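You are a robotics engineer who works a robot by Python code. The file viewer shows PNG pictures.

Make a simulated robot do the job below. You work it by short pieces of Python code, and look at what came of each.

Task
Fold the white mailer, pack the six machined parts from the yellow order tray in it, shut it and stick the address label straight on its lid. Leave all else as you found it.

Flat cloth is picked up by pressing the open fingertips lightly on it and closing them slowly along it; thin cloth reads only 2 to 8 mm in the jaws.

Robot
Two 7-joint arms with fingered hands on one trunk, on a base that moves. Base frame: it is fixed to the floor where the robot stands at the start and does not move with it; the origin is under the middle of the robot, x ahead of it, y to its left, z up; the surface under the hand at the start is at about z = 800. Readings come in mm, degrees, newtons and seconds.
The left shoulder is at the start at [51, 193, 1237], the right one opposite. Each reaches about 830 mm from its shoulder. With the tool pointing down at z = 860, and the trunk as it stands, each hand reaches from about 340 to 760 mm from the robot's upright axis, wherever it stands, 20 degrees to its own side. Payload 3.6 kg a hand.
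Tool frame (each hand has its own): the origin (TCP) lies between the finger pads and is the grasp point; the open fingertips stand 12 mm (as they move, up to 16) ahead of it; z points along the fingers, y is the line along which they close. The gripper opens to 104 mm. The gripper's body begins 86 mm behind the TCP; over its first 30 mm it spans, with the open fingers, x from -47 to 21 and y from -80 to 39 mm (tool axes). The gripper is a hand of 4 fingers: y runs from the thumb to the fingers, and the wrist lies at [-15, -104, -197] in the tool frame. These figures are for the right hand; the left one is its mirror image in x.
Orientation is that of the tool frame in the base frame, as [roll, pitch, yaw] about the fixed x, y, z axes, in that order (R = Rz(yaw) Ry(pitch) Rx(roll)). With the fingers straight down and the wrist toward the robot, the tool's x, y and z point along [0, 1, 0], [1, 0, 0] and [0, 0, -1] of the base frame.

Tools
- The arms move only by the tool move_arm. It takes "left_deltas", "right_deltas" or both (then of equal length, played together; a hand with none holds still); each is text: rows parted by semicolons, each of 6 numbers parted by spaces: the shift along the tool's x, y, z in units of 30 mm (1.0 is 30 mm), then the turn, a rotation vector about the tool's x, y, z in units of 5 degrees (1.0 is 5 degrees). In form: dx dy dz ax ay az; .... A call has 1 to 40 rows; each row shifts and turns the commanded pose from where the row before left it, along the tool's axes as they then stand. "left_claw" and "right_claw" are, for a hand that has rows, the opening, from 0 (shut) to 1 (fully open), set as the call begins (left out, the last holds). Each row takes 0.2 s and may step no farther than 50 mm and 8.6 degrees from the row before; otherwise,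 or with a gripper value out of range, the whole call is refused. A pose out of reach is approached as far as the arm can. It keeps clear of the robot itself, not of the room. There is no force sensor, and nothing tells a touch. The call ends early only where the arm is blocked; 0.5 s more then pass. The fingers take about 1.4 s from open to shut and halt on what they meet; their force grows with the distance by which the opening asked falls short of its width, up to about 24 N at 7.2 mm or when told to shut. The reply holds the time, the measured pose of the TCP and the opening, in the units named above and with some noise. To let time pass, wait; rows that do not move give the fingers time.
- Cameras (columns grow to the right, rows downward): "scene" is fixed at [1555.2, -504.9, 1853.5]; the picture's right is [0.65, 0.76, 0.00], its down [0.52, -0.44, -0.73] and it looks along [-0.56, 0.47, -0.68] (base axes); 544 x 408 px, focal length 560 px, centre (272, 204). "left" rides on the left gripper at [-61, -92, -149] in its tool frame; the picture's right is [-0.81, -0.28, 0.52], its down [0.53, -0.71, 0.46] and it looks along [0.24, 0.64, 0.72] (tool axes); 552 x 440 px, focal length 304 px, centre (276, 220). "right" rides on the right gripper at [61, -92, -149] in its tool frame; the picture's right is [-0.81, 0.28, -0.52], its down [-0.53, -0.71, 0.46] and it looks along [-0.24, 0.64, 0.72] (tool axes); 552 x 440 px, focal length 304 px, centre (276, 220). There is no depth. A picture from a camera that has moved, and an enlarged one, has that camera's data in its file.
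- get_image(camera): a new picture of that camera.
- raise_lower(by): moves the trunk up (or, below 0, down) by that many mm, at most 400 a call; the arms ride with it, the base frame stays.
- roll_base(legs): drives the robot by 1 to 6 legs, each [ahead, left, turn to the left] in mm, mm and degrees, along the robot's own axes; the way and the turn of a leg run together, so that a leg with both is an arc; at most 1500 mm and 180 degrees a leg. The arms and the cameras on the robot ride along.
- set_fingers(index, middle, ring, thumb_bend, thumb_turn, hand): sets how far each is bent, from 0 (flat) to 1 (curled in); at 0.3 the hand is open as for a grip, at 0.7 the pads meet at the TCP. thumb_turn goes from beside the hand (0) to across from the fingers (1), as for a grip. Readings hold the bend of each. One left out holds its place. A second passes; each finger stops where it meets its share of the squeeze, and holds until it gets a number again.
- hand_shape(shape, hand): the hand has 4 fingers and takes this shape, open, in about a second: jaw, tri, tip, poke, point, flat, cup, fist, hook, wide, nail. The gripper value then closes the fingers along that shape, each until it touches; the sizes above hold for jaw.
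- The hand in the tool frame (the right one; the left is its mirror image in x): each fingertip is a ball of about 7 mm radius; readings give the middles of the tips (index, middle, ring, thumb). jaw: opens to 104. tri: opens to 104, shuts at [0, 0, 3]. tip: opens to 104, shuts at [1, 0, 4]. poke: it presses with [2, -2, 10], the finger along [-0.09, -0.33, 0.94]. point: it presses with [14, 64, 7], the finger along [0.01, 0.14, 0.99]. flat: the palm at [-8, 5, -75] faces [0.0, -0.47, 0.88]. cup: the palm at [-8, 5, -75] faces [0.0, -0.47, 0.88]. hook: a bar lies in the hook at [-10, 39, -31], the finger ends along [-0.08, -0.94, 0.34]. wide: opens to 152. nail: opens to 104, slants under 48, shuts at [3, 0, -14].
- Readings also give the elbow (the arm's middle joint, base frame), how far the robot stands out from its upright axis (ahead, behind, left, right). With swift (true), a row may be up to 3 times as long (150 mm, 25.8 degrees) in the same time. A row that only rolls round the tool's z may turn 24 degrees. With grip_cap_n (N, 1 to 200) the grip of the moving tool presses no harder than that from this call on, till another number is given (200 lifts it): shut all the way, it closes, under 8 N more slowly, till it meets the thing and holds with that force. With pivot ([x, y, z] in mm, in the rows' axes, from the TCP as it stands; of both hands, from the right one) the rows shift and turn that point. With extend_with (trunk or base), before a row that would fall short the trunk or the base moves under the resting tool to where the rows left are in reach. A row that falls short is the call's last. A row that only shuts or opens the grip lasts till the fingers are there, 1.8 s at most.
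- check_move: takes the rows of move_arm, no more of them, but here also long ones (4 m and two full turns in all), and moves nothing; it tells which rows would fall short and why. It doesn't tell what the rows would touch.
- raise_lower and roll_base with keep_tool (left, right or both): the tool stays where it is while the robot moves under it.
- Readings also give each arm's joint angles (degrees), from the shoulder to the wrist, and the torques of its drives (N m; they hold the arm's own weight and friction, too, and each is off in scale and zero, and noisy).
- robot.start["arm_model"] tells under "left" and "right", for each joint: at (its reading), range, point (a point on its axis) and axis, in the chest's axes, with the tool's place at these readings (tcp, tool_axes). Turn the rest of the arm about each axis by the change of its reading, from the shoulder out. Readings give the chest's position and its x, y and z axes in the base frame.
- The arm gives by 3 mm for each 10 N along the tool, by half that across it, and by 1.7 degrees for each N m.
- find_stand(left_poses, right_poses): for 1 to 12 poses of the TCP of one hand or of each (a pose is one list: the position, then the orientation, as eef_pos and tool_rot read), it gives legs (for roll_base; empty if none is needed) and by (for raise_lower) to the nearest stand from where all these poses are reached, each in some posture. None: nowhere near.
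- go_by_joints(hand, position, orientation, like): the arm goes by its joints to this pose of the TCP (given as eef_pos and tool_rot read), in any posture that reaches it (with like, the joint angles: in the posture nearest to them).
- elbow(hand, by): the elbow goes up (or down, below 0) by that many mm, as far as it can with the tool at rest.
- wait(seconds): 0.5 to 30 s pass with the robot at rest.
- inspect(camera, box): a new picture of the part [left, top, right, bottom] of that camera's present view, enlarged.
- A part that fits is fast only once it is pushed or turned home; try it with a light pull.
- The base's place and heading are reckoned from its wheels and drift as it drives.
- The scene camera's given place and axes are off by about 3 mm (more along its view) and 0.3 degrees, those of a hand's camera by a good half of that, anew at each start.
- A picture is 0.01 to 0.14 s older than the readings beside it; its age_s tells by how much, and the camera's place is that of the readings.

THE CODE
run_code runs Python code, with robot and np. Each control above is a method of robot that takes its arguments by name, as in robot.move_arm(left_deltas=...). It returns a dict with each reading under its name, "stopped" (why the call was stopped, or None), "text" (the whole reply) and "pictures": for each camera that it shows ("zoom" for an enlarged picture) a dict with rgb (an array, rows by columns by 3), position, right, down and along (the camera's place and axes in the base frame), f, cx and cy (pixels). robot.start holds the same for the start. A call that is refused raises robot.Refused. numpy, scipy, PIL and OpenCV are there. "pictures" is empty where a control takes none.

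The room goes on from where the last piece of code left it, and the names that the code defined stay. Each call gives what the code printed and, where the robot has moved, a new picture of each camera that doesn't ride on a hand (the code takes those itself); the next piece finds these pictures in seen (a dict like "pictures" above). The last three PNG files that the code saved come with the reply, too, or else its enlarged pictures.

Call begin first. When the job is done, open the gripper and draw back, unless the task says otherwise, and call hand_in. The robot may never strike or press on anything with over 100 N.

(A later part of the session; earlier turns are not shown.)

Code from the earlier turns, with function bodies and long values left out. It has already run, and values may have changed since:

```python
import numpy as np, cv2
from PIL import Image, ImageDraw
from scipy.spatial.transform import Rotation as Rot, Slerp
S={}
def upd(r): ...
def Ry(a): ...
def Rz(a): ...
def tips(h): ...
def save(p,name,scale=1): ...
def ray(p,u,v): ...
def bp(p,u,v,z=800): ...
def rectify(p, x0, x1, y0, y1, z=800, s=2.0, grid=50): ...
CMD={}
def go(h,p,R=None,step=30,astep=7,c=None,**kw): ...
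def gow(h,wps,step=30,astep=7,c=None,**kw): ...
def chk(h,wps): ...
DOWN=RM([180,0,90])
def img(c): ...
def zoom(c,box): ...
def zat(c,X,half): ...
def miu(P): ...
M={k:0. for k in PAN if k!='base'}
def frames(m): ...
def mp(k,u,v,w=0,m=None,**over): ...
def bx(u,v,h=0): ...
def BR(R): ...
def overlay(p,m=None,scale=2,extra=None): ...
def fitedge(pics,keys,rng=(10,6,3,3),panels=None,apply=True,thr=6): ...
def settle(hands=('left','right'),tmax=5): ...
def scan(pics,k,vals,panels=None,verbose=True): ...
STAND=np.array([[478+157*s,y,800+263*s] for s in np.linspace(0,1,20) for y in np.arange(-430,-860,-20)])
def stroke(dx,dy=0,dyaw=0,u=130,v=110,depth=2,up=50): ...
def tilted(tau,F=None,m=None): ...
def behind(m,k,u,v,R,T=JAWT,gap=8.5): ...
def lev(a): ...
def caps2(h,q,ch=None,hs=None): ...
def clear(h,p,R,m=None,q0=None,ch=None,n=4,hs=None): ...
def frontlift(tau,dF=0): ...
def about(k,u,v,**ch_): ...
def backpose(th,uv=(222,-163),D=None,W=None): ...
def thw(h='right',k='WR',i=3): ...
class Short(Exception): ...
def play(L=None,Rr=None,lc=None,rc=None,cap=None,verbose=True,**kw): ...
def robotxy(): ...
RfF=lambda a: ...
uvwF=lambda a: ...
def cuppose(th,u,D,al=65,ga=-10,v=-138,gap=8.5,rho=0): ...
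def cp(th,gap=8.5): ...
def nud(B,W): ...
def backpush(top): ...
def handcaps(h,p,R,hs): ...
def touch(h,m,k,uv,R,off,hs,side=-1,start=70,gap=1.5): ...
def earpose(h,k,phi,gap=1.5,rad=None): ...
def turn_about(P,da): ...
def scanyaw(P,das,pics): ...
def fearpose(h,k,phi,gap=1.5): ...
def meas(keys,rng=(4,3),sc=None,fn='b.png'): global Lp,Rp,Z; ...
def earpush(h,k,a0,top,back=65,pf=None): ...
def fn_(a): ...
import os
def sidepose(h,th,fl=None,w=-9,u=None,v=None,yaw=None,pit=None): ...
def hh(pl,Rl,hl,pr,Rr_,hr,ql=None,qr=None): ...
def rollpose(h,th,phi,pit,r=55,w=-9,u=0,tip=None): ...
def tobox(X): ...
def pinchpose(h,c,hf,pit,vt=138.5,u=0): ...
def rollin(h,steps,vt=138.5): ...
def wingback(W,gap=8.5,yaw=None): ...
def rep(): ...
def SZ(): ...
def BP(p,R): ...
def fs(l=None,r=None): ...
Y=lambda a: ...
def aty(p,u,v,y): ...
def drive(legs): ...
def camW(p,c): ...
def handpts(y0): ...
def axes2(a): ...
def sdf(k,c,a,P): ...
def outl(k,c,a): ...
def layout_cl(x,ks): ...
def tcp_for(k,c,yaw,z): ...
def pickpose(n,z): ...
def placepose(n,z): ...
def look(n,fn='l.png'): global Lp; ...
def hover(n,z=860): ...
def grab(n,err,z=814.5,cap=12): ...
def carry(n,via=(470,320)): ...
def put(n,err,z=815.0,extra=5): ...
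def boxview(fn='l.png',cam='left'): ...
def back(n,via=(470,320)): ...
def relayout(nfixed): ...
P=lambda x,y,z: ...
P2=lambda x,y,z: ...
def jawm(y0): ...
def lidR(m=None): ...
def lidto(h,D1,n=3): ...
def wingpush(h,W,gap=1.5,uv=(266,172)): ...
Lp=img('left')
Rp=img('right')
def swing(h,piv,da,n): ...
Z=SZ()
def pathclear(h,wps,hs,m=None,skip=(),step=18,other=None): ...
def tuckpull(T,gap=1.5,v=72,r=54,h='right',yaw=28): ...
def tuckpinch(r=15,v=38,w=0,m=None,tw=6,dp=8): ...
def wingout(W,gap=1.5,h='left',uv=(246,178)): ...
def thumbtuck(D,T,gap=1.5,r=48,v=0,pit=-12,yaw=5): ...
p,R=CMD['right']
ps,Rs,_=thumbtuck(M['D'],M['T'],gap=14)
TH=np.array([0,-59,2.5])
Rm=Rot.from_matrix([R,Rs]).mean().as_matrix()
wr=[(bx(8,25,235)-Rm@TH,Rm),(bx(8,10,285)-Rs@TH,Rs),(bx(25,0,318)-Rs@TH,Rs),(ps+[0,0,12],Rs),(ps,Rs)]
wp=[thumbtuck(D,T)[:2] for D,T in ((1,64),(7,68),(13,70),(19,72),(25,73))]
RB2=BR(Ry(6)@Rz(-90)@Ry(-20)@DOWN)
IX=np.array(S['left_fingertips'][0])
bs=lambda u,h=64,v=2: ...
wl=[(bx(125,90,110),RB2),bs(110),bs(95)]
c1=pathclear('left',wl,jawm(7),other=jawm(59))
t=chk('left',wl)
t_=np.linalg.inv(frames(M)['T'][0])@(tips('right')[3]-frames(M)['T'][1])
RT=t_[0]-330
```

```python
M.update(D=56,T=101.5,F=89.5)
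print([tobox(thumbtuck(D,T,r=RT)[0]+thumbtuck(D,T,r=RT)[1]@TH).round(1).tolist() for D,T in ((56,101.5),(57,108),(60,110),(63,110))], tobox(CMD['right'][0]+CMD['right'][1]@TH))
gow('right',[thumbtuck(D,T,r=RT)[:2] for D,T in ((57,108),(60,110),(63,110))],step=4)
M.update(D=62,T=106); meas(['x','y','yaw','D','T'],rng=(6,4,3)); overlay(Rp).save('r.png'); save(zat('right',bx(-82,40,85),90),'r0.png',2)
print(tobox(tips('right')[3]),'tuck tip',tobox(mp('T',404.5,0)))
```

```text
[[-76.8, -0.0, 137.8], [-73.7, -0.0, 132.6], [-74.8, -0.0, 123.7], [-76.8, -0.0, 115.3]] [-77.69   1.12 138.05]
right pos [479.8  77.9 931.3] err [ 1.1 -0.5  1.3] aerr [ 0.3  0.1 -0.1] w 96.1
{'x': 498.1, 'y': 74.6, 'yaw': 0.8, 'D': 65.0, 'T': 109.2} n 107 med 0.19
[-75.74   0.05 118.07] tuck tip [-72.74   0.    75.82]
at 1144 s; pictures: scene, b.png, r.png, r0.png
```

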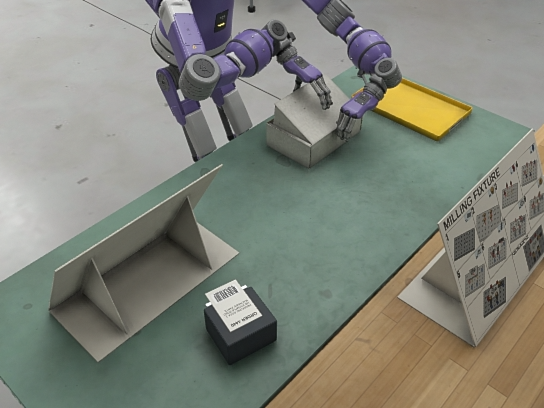

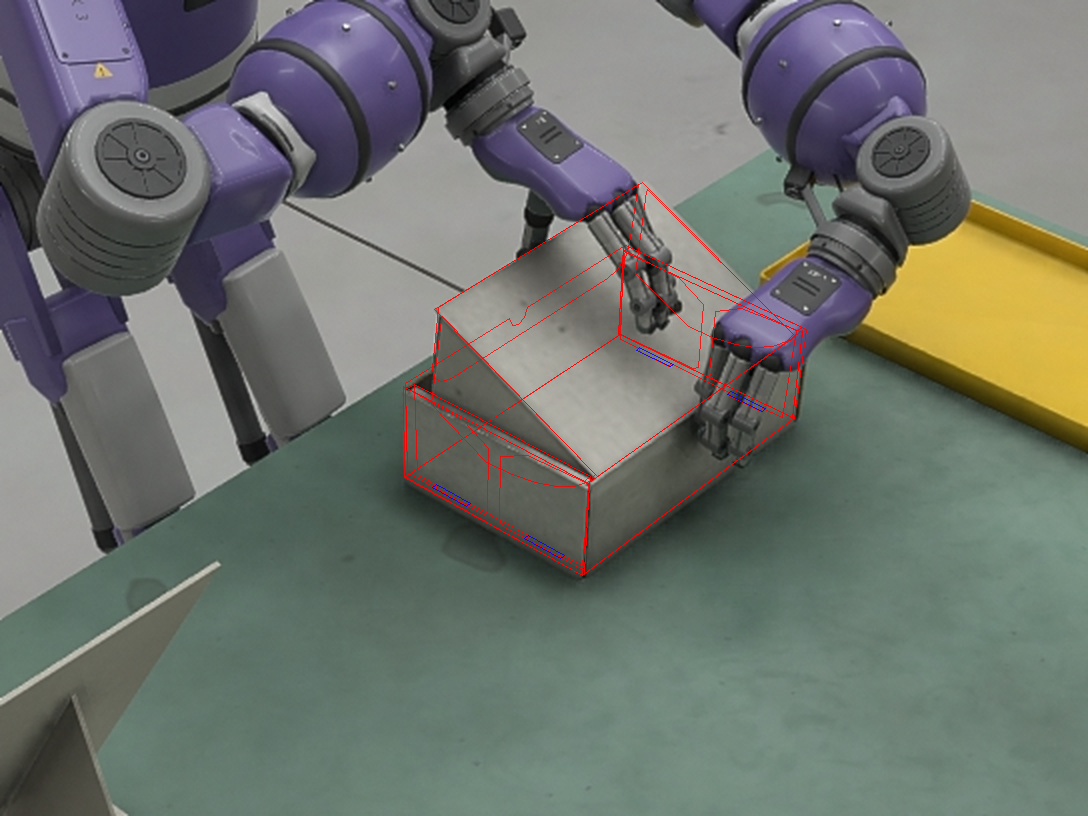

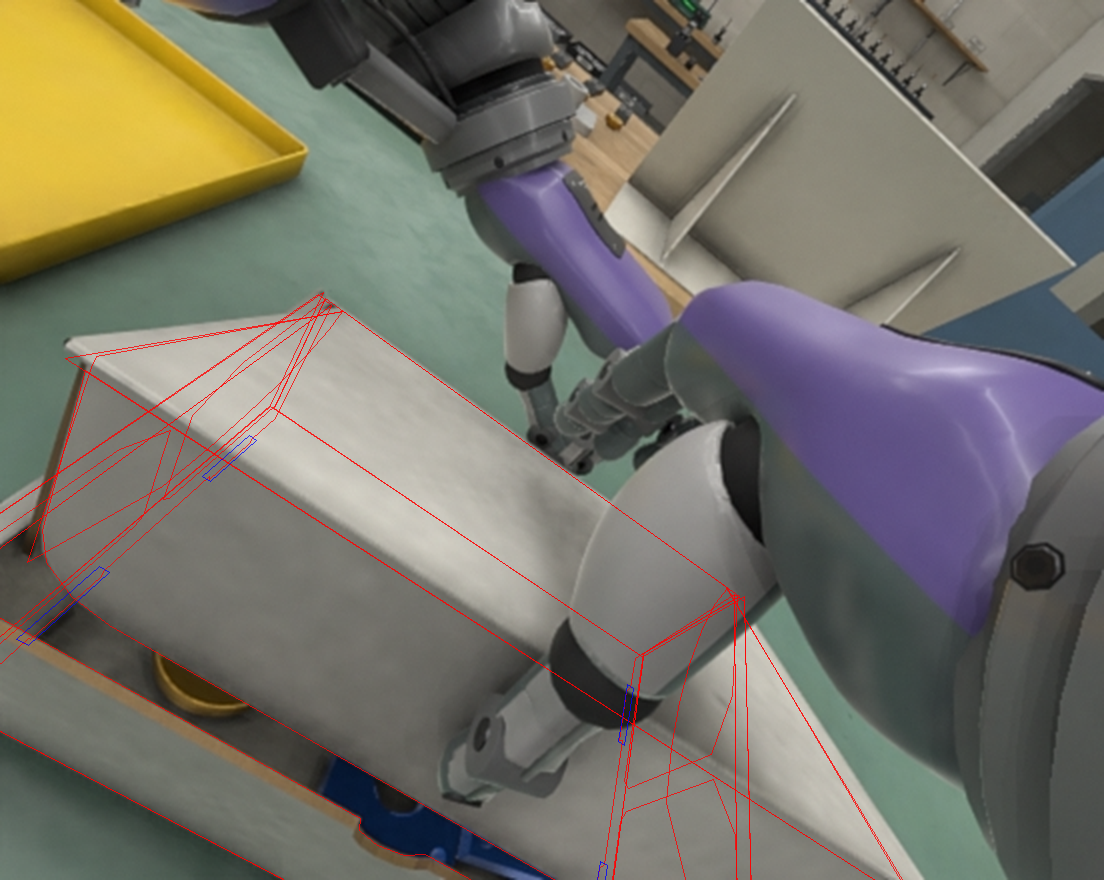

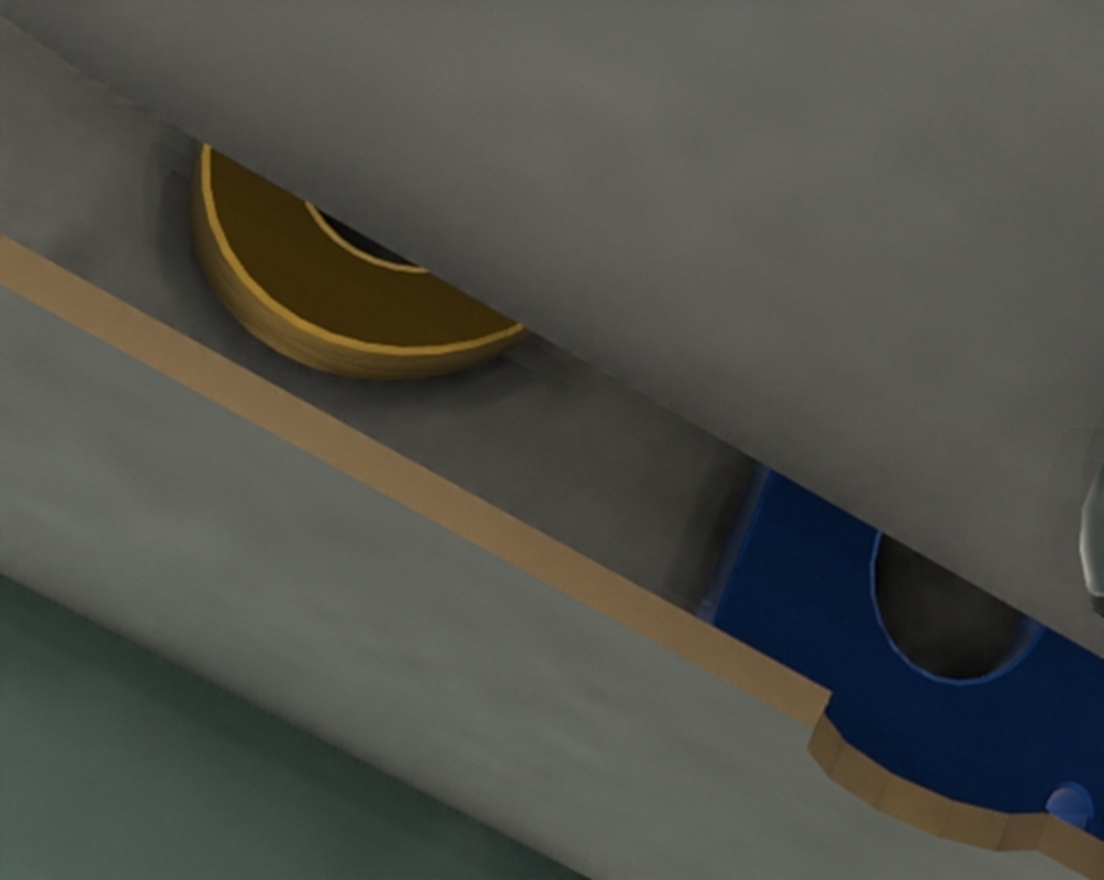

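```python
gow('right',[thumbtuck(D,T,r=RT)[:2] for D,T in ((67,106),(70,104),(72.5,102))],step=4); print(tobox(tips('right')).round(1).tolist())
p,R=CMD['right']; f=tobox(tips('right')[1])
U=Rz(M['yaw'])[:,0]
gow('right',[(p-U*24+[0,0,1],R)],step=4); print(tobox(tips('right')).round(1).tolist())
Rp=img('right'); save(Rp,'r0.png',2)
M.update(D=73,T=98); Z=SZ(); scan([Z,Rp],'D',np.arange(55,80,1.),['D','WL','WR']); 
if M['D']>66:
    f=tobox(tips('right')[1]); gow('right',[(CMD['right'][0]+[0,0,90-f[2]],R)],step=4); print(tobox(tips('right')).round(1).tolist())
    M.update(D=88,T=90)
meas(['x','y','yaw','D'],rng=(5,3)); save(Rp,'r.png',2)
```

```text
right pos [471.8  80.3 904.2] err [ 2.6  1.1 -0.1] aerr [ 0.2  0.  -0. ] w 95.9
[[30.5, 16.5, 113.5], [32.0, -0.1, 112.8], [33.7, -16.9, 114.6], [-83.8, 0.8, 90.9]]
right pos [447.6  78.1 905.2] err [ 2.3 -0.7 -0.1] aerr [ 0.3 -0.2 -0. ] w 99.3
[[6.4, 15.6, 114.5], [9.4, -1.9, 113.5], [9.4, -18.8, 115.8], [-108.5, -1.1, 91.1]]
scan D 70.0
right pos [445.9  79.2 883.9] err [0.7 0.3 2.2] aerr [ 0.  -0.3 -0.1] w 101.0
[[3.8, 16.3, 93.3], [6.2, -1.3, 91.3], [7.7, -17.8, 94.7], [-110.2, -0.0, 69.7]]
{'x': 499.8, 'y': 72.3, 'yaw': 0.9, 'D': 82.7} n 100 med 0.28
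at 1151 s; pictures: scene, r0.png, b.png, r.png
```

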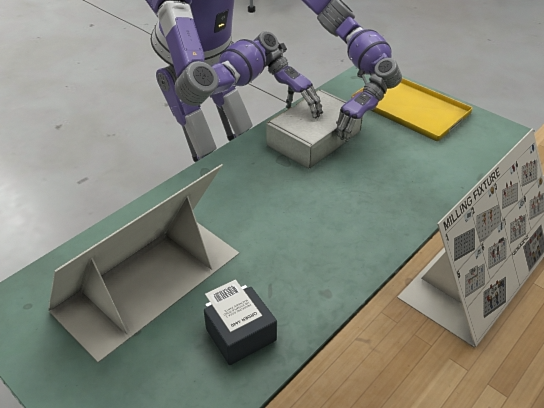

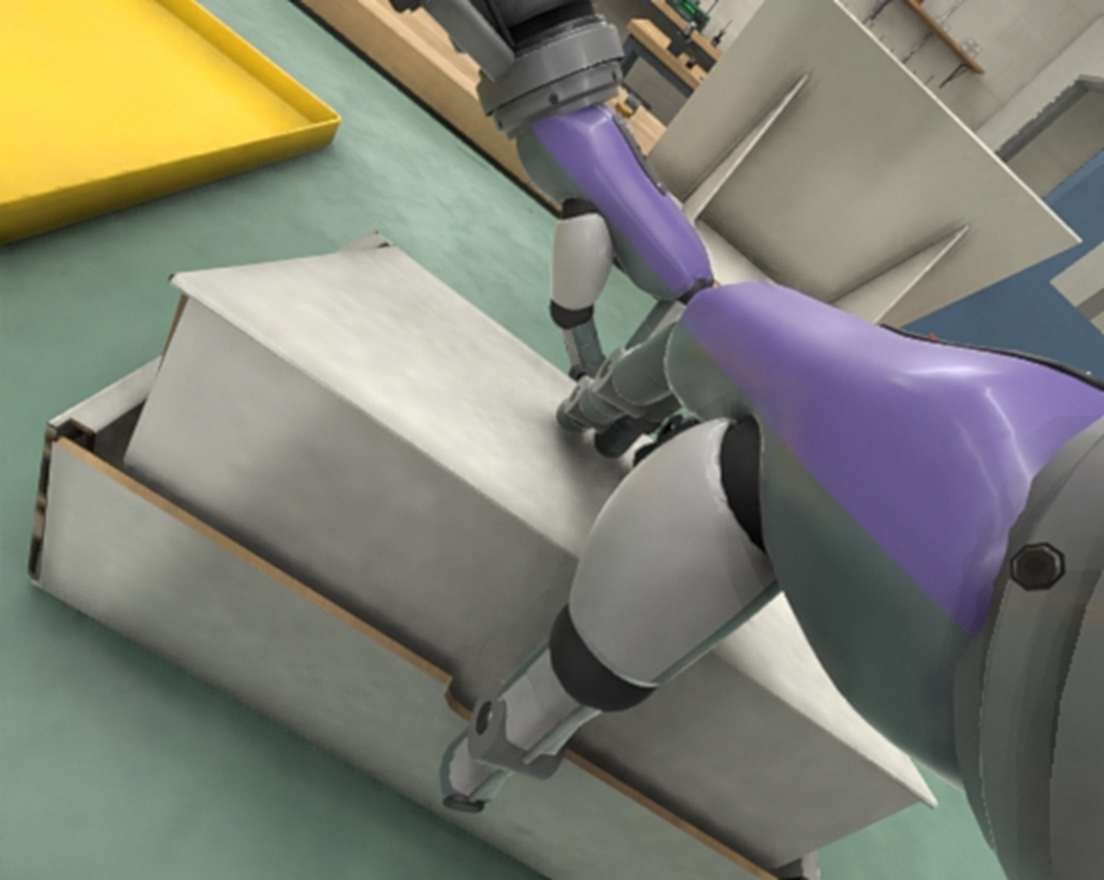

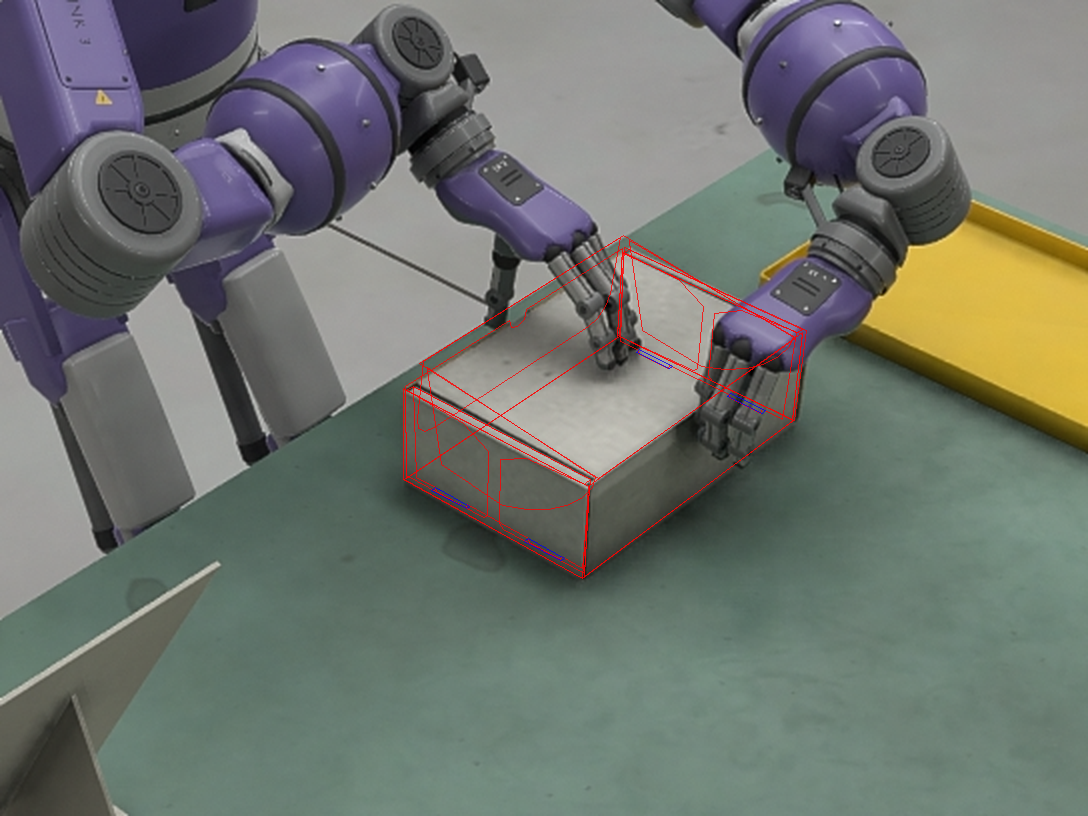

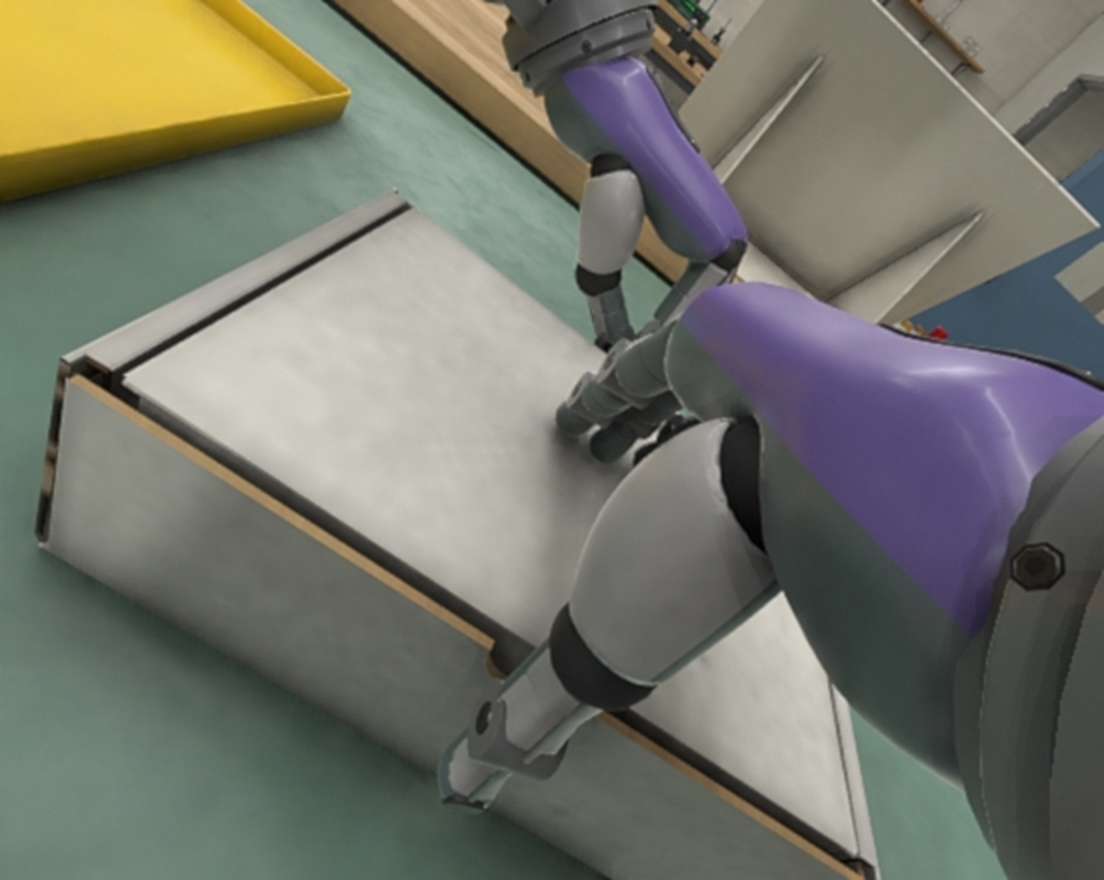

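```python
p,R=CMD['right']; go('right',p+[0,0,-3],R,step=1.5); print(tobox(tips('right')).round(1).tolist())
upd(robot.wait(seconds=4))
save(zat('scene',bx(-60,-100,80),30),'z0.png',2)
go('right',p+[0,0,28],R,step=4); upd(robot.wait(seconds=3))
save(zat('scene',bx(-60,-100,80),30),'z.png',2); Rp=img('right'); save(Rp,'r.png',2)
```

```text
right pos [447.   79.1 880. ] err [1.8 0.3 1.3] aerr [ 0.1 -0.2 -0.1] w 100.7
[[3.3, 18.6, 89.3], [7.2, 1.4, 90.1], [7.1, -15.5, 90.7], [-110.7, 2.5, 65.9]]
right pos [447.4  79.  909.9] err [2.1 0.1 0.2] aerr [ 0.2 -0.1 -0. ] w 101.1
at 1161 s; pictures: scene, z0.png, z.png, r.png
```

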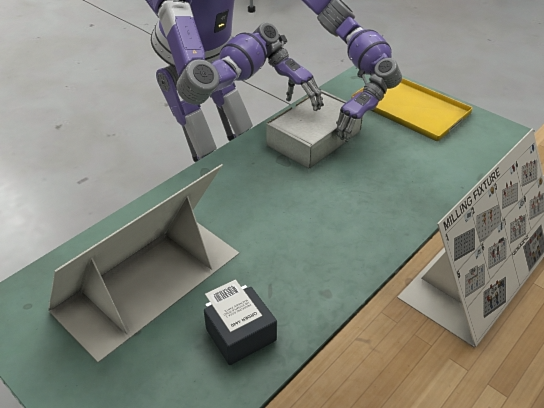

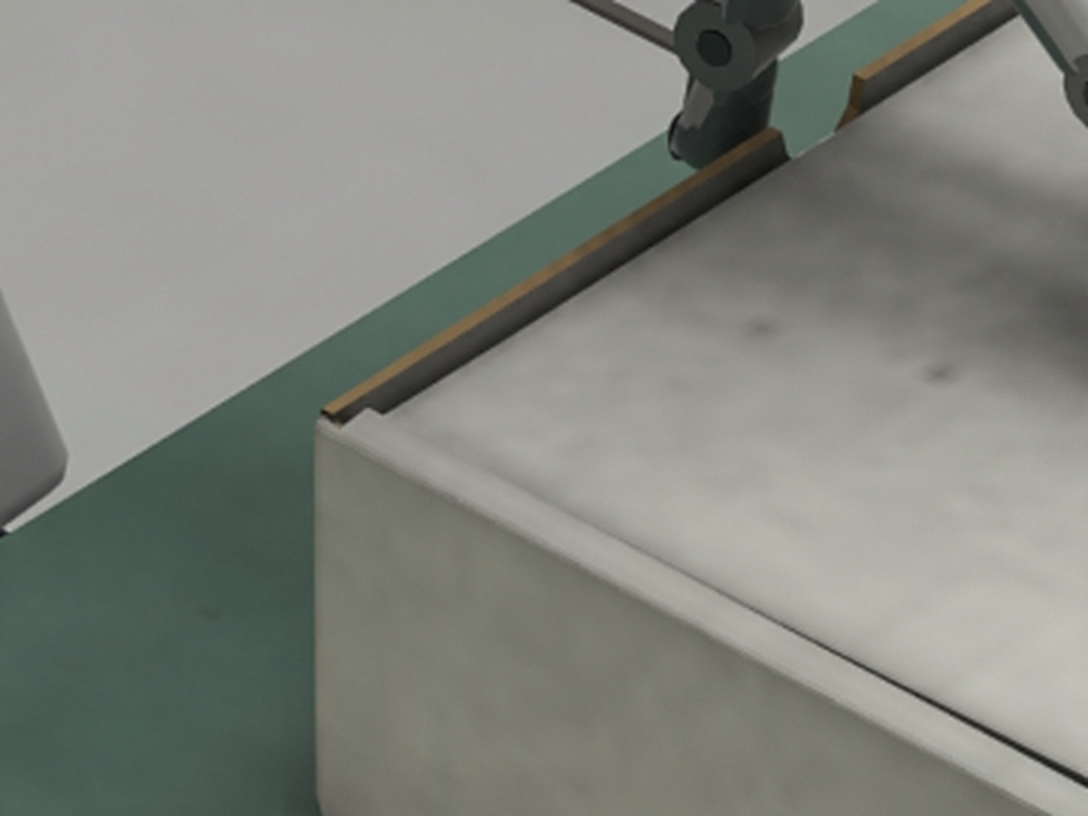

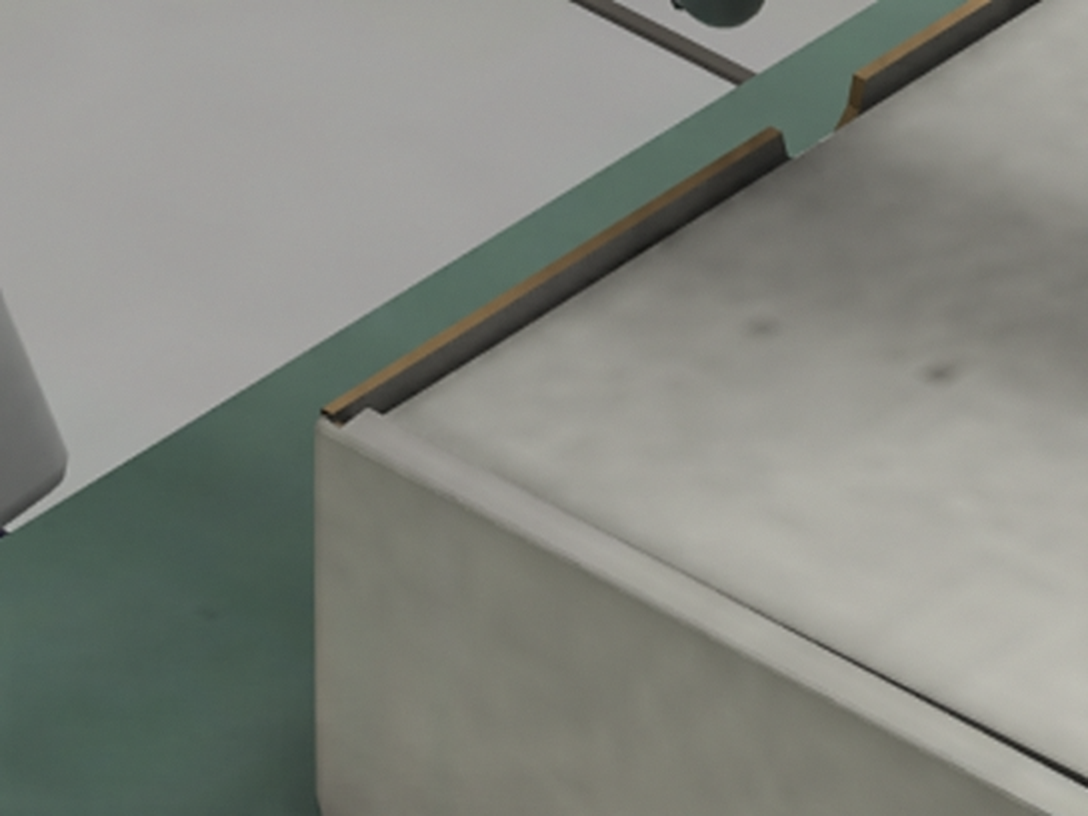

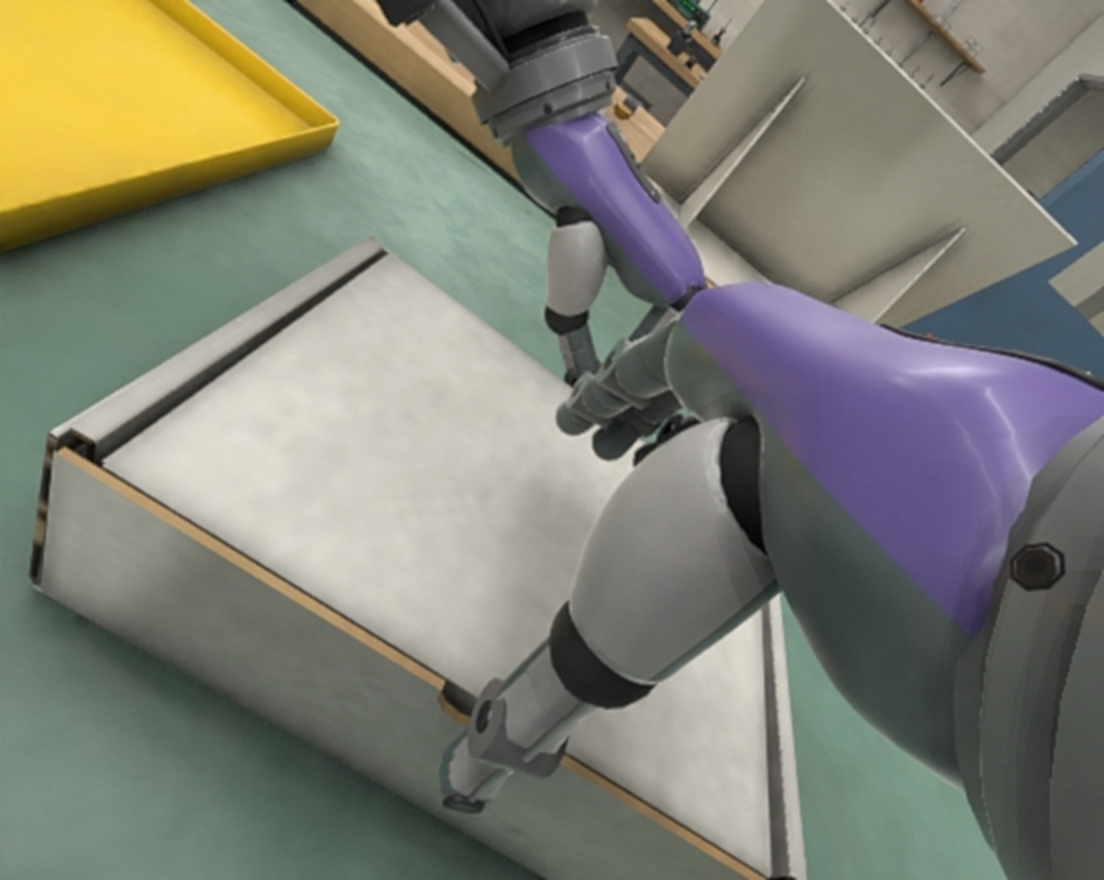

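```python
p,R=CMD['left']; gow('left',[(p+[14,0,0],R)],step=5,verbose=False)
gow('right',[(CMD['right'][0]+[10,-30,60],CMD['right'][1]),(np.array([450,-110,1000.]),Y(45))],verbose=False)
gow('left',[(p+[14,30,110],R),(np.array([520,190,1030.]),Y(-70))],c=0.9,verbose=False); settle(['left'])
M.update(D=91,T=88,F=89.5,B=90); meas(['x','y','yaw'],rng=(4,3))
a=rectify(Lp,380,620,-80,230,z=882,s=3); a.save('l.png')
Zp=zoom('scene',[190,270,300,368]); save(Zp,'p.png',2)
```

```text
{'x': 500.1, 'y': 70.9, 'yaw': 1.0} n 151 med 0.83
at 1167 s; pictures: scene, b.png, l.png, p.png
```

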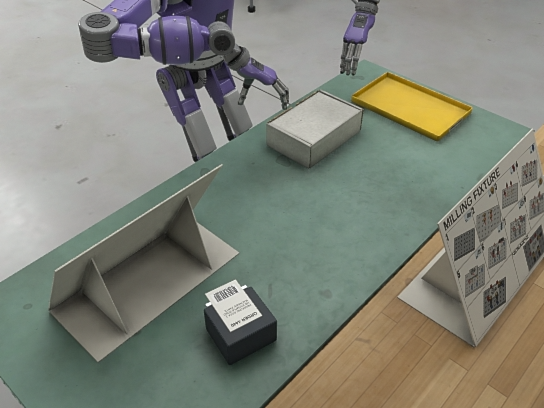

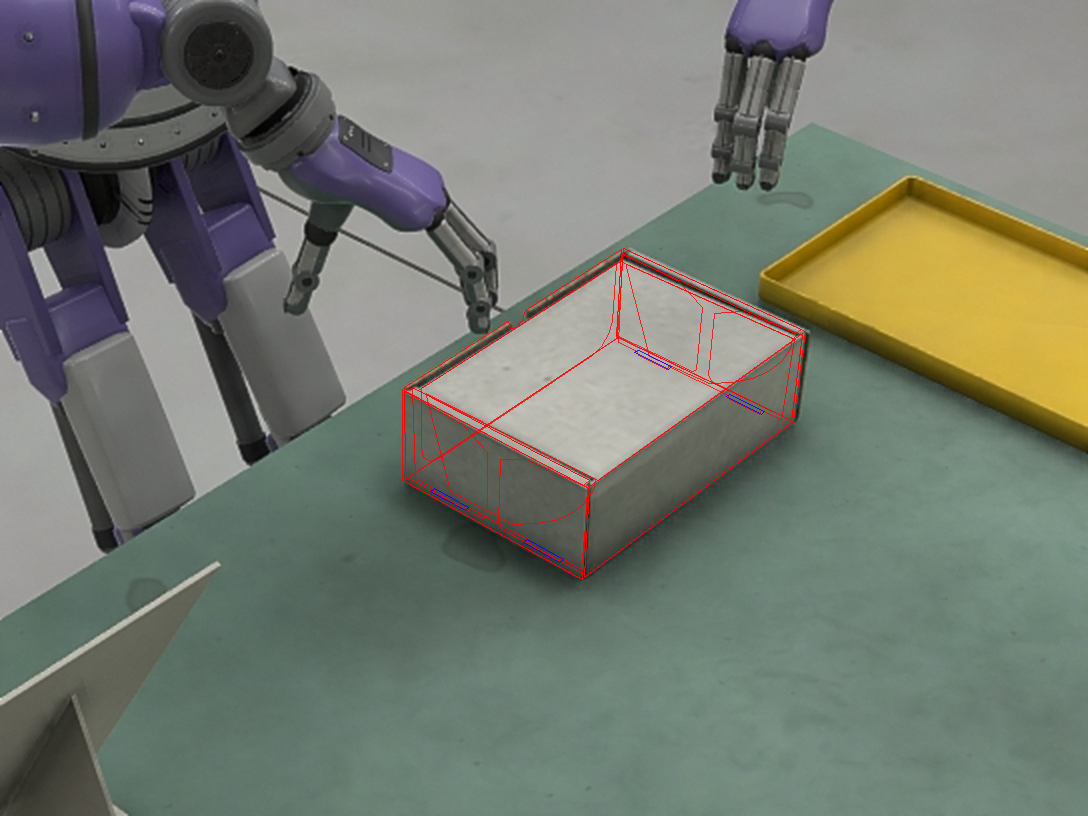

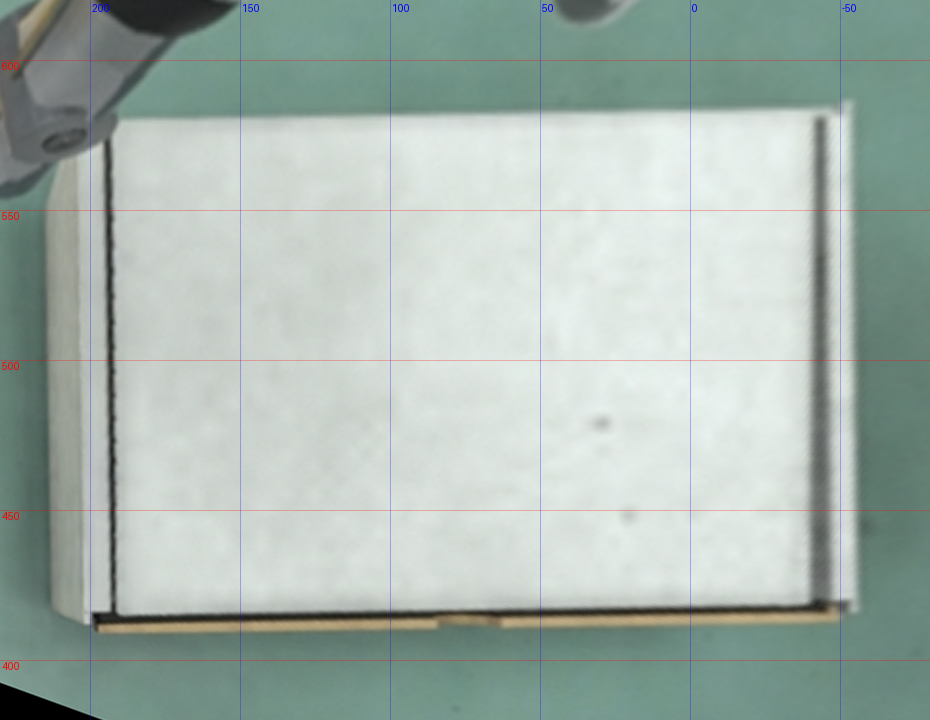

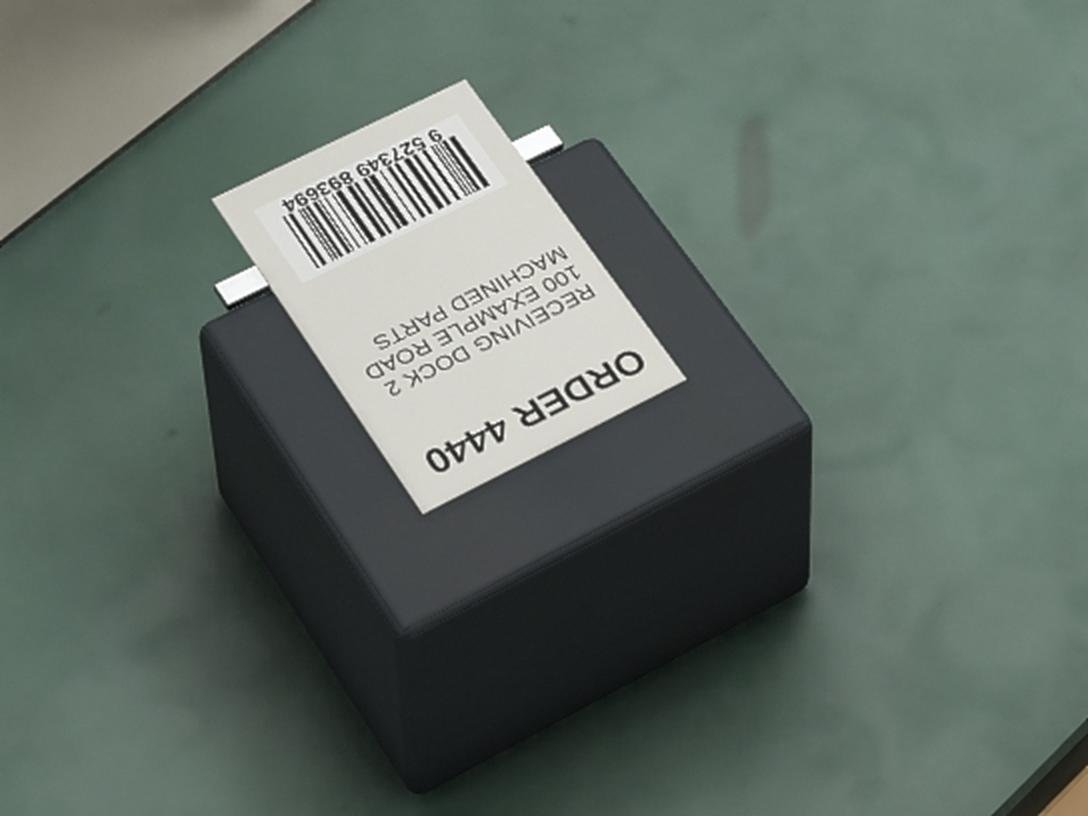

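View /tmp/label_panel.png

```text
The path /tmp/label_panel.png does not exist. Please provide a valid path.
```

```python
print(os.getcwd(),[f for f in os.listdir('.') if f.endswith('.png')])
Image.open('label_panel.png').save('lp.png')
# printer: bottom corners on the table, top corners above them
B_={'a':(418,793),'b':(809,588),'c':(219,497)}; T_={'a':(405,632),'b':(812,420),'c':(201,330),'d':(597,139)}
for k in B_:
    b=bp(Zp,B_[k][0]/2,B_[k][1]/2,800); o,d=ray(Zp,T_[k][0]/2,T_[k][1]/2); s=((b-o)[:2]@d[:2])/(d[:2]@d[:2]); print(k,b,o+d*s)
for z in (870,875,880):
    print(z,[bp(Zp,u/2,v/2,z)[:2].round(1).tolist() for u,v in ((212,197),(465,79),(686,379),(423,514))])
print('bar',[bp(Zp,u/2,v/2,875)[:2].round(1).tolist() for u,v in ((215,286),(548,125),(563,143),(229,305))]); print(STAND.min(0),STAND.max(0))
rectify(Zp,700,950,-700,-430,z=875,s=3.5).save('pr.png')
```

```text
/workdir/runs/start0 ['r.png', 't.png', 'a.png', 'label_panel.png', 'c.png', 'p.png', 'z0.png', 'l0.png', 'l.png', 'z.png', 'b0.png', 'tr.png', 'r0.png', 'b1.png', 'b.png']
a [ 885.03 -662.31  800.  ] [ 885.41 -661.84  872.96]
b [ 916.42 -550.75  800.  ] [ 916.65 -550.54  874.93]
c [ 782.56 -637.39  800.  ] [ 783.34 -636.3   873.7 ]
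870 [[751.3, -604.2], [771.5, -531.0], [882.5, -560.7], [862.8, -634.3]]
875 [[754.5, -606.5], [774.6, -533.7], [885.0, -563.2], [865.4, -636.5]]
880 [[757.7, -608.8], [777.7, -536.4], [887.5, -565.8], [868.0, -638.6]]
bar [[776.5, -625.2], [801.9, -529.5], [809.1, -531.1], [783.5, -626.7]]
[ 478. -850.  800.] [ 635. -430. 1063.]
at 1167 s; pictures: lp.png, pr.png
```

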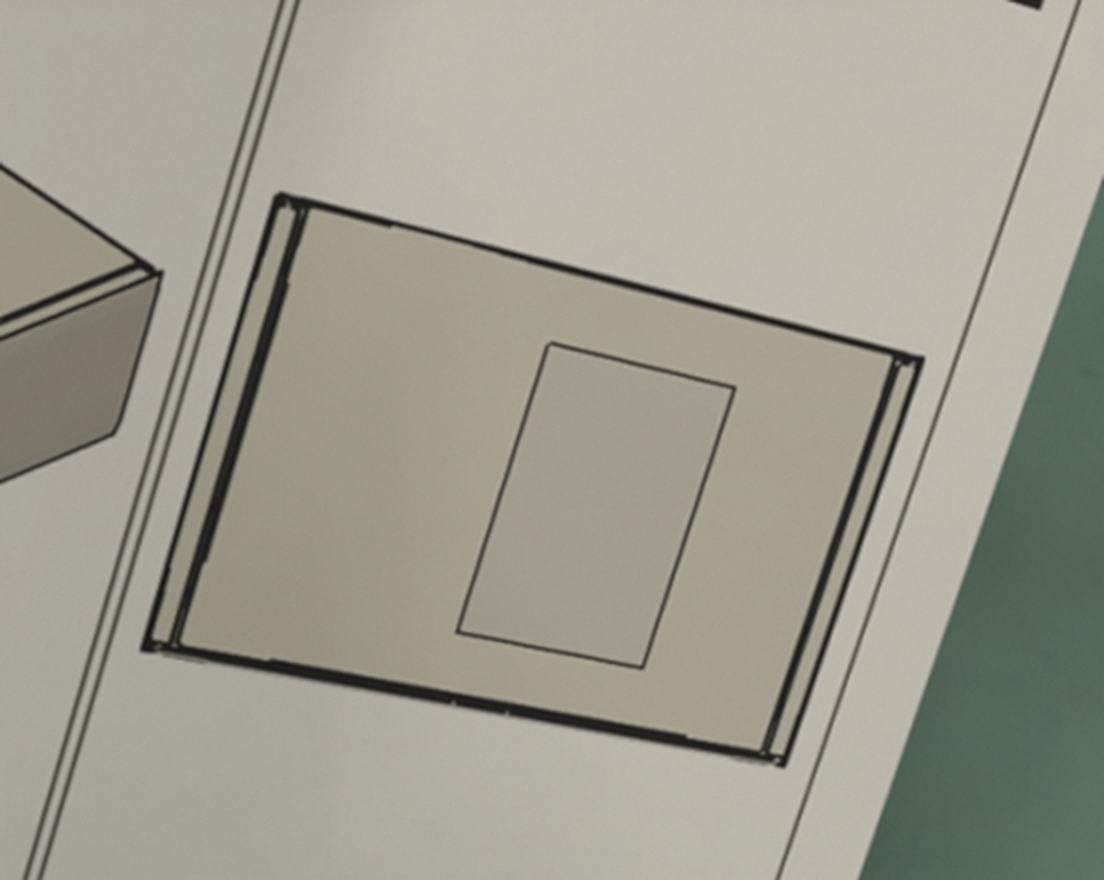

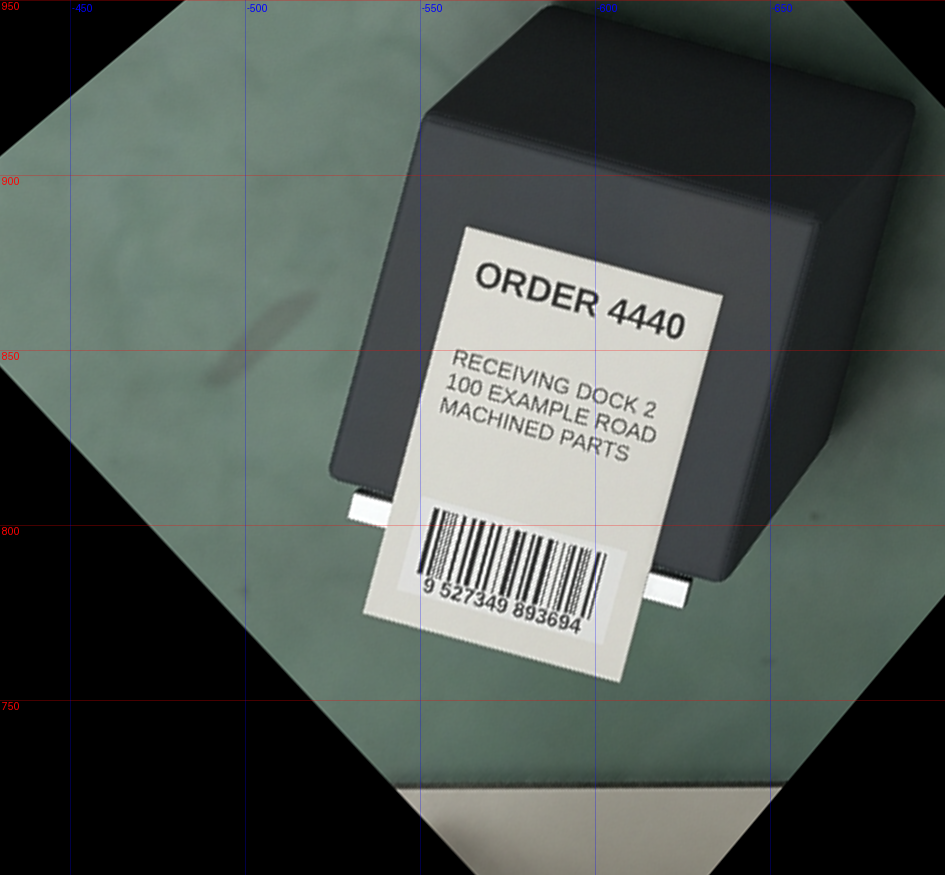

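```python
H_=cv2.getPerspectiveTransform(np.float32([(279,193),(924,358),(785,765),(142,650)]),np.float32([(86,128.5),(86,-128.5),(-86,-128.5),(-86,128.5)]))
print(cv2.perspectiveTransform(np.float32([[(550,343),(736,388),(643,668),(457,632)]]),H_)[0].round(0).tolist())
# stand: add gussets and base plate seen from the scene camera
Zs=zoom('scene',[30,150,260,370]); save(Zs,'z.png',2)
LA=dict(e=np.array([764.5,-570.,875.]),yaw=-15.2)
def SUP(az,tilt=0):
    "palm up: thumb on top, tool z at plan angle az"
    z=np.array([1,0,0.]); y=np.array([0,0,-1.]); R=np.c_[np.cross(y,z),y,z]; return Rz(az)@Ry(tilt)@R
def lab(s,t,h=0): return LA['e']+Rz(LA['yaw'])@np.array([s,t,h],float)
ch0=chest(); xy0,hd0=robotxy()
def chestat(x,y,hd):
    A=Rz(hd-hd0); return np.array([x,y,0])+A@(ch0[0]-np.r_[xy0,0]),A@ch0[1]
Rk=SUP(-62); pk=lab(15,0)-Rk[:,2]*3
import itertools
sols=[]
for st in ((90,-300,-30),(70,-300,-35),(100,-330,-20)):
    ch=chestat(*st); seen_=[]
    for j5,j6,j7 in itertools.product((-100,-30,40,110),(-50,50),(-130,-40,50,130)):
        q,e,c=clear('left',pk,Rk,None,np.array([55,20,-30,60,j5,j6,j7.]),ch,n=1,hs=jawm(22))
        if e<1 and not any(abs(q-s).max()<45 for s in seen_): seen_.append(q); print(st,q,c)
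```

```text
Traceback (most recent call last):
  File "code166", line 19
    q,e,c=clear('left',pk,Rk,None,np.array([55,20,-30,60,j5,j6,j7.]),ch,n=1,hs=jawm(22))
                                                                  ^
SyntaxError: invalid syntax
at 1167 s; pictures: none, as the robot has not moved
```

```python
import inspect as _i
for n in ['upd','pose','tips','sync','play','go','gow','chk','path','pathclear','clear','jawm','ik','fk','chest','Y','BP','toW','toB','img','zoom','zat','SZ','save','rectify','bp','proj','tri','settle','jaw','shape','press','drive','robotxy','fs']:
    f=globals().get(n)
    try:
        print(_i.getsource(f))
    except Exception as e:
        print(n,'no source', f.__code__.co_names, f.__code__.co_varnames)
p=img('scene'); save(p,'a.png',2)
```

```text
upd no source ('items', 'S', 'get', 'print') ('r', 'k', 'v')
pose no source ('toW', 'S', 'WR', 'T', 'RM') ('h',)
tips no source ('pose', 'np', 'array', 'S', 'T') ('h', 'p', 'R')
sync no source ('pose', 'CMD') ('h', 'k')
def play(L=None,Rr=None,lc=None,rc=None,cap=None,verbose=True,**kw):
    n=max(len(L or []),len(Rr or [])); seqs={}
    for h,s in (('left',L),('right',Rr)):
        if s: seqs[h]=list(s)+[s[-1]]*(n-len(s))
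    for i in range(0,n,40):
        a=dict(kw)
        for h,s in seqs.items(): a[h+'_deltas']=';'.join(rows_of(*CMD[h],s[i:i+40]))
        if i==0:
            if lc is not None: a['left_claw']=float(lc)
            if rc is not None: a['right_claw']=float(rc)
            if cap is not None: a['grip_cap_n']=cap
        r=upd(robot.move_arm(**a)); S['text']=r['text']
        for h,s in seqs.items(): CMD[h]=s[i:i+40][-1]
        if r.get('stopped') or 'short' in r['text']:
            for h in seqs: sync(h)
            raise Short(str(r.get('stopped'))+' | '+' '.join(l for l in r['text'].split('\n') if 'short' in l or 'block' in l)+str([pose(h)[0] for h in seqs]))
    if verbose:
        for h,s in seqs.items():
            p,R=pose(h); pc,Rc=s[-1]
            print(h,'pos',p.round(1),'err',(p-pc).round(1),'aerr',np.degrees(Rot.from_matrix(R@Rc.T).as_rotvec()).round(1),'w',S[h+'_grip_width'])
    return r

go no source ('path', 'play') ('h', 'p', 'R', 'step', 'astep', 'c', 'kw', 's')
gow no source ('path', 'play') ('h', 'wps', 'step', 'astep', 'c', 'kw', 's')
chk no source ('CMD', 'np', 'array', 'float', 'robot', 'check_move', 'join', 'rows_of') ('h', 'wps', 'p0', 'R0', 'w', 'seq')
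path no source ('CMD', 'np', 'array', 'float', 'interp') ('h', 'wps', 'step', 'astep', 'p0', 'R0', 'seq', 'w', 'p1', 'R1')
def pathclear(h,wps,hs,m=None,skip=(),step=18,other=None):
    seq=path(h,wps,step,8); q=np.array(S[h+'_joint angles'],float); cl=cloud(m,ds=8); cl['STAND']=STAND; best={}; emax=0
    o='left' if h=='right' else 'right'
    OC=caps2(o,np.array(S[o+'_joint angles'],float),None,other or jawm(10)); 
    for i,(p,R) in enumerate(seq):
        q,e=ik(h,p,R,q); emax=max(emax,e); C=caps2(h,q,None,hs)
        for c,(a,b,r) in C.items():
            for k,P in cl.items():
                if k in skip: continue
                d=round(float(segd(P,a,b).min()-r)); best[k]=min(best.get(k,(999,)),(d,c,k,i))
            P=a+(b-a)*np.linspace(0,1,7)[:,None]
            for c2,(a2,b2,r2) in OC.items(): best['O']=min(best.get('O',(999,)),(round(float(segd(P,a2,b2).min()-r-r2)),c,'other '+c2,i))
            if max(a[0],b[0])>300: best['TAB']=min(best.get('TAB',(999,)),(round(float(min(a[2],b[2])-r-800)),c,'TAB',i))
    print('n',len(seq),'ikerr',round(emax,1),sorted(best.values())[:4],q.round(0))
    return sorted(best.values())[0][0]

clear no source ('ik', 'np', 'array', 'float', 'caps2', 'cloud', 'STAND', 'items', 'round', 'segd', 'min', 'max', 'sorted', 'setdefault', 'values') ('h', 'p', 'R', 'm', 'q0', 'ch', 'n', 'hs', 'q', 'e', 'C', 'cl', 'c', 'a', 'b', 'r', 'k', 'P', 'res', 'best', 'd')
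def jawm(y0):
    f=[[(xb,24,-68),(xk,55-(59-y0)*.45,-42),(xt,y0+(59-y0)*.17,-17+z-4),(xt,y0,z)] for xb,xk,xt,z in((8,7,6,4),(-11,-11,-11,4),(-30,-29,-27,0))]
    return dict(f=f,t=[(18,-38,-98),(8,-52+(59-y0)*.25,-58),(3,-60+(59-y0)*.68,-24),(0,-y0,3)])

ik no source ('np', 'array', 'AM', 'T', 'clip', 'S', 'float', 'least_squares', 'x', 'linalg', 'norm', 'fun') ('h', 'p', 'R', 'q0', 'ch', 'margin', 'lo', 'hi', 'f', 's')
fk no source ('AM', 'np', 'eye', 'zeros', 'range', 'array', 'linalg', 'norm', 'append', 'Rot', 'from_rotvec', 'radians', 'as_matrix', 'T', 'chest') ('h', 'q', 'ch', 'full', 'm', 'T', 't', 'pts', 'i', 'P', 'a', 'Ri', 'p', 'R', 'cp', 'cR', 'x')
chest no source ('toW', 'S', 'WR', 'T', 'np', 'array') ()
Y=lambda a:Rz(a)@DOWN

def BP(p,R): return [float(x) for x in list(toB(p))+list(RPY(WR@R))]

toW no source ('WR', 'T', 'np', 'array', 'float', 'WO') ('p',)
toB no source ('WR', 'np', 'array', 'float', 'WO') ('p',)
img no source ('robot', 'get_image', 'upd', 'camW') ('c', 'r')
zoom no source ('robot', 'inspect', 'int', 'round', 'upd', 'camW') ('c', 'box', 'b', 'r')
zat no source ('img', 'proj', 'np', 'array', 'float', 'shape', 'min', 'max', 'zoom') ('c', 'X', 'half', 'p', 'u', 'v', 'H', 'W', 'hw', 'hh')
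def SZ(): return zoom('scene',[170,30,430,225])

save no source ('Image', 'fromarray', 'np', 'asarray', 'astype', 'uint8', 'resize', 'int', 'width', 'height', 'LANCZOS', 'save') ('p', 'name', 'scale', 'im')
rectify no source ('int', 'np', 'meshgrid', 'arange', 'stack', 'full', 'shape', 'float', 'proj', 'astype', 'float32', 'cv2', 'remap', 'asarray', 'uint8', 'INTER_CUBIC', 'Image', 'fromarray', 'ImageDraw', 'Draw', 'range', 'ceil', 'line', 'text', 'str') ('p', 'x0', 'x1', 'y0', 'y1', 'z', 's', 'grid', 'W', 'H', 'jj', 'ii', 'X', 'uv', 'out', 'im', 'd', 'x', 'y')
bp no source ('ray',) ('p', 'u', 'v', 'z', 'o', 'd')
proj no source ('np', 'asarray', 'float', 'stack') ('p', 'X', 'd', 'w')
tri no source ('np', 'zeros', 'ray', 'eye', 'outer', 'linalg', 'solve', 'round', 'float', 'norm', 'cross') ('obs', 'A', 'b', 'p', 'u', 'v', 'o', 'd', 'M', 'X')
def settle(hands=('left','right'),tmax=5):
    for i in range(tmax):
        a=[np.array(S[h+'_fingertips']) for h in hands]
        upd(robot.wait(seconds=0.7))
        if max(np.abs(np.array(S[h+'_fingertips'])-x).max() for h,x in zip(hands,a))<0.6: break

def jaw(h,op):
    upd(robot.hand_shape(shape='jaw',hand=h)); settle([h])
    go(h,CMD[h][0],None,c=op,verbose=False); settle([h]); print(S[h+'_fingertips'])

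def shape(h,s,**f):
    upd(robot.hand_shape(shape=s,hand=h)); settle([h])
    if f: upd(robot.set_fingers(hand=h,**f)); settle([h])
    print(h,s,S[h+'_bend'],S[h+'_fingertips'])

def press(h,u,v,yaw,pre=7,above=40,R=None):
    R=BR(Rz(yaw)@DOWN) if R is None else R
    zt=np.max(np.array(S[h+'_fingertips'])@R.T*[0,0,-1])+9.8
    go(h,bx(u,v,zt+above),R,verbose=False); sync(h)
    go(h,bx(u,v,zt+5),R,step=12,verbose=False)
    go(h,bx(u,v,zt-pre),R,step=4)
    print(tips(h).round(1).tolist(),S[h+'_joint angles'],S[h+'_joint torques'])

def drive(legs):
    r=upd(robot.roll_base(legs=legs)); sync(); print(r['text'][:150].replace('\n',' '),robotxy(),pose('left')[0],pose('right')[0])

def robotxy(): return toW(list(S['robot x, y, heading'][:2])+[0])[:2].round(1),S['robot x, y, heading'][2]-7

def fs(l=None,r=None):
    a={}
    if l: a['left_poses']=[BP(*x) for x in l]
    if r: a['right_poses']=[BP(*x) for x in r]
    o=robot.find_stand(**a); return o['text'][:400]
at 1167 s; pictures: a.png
```

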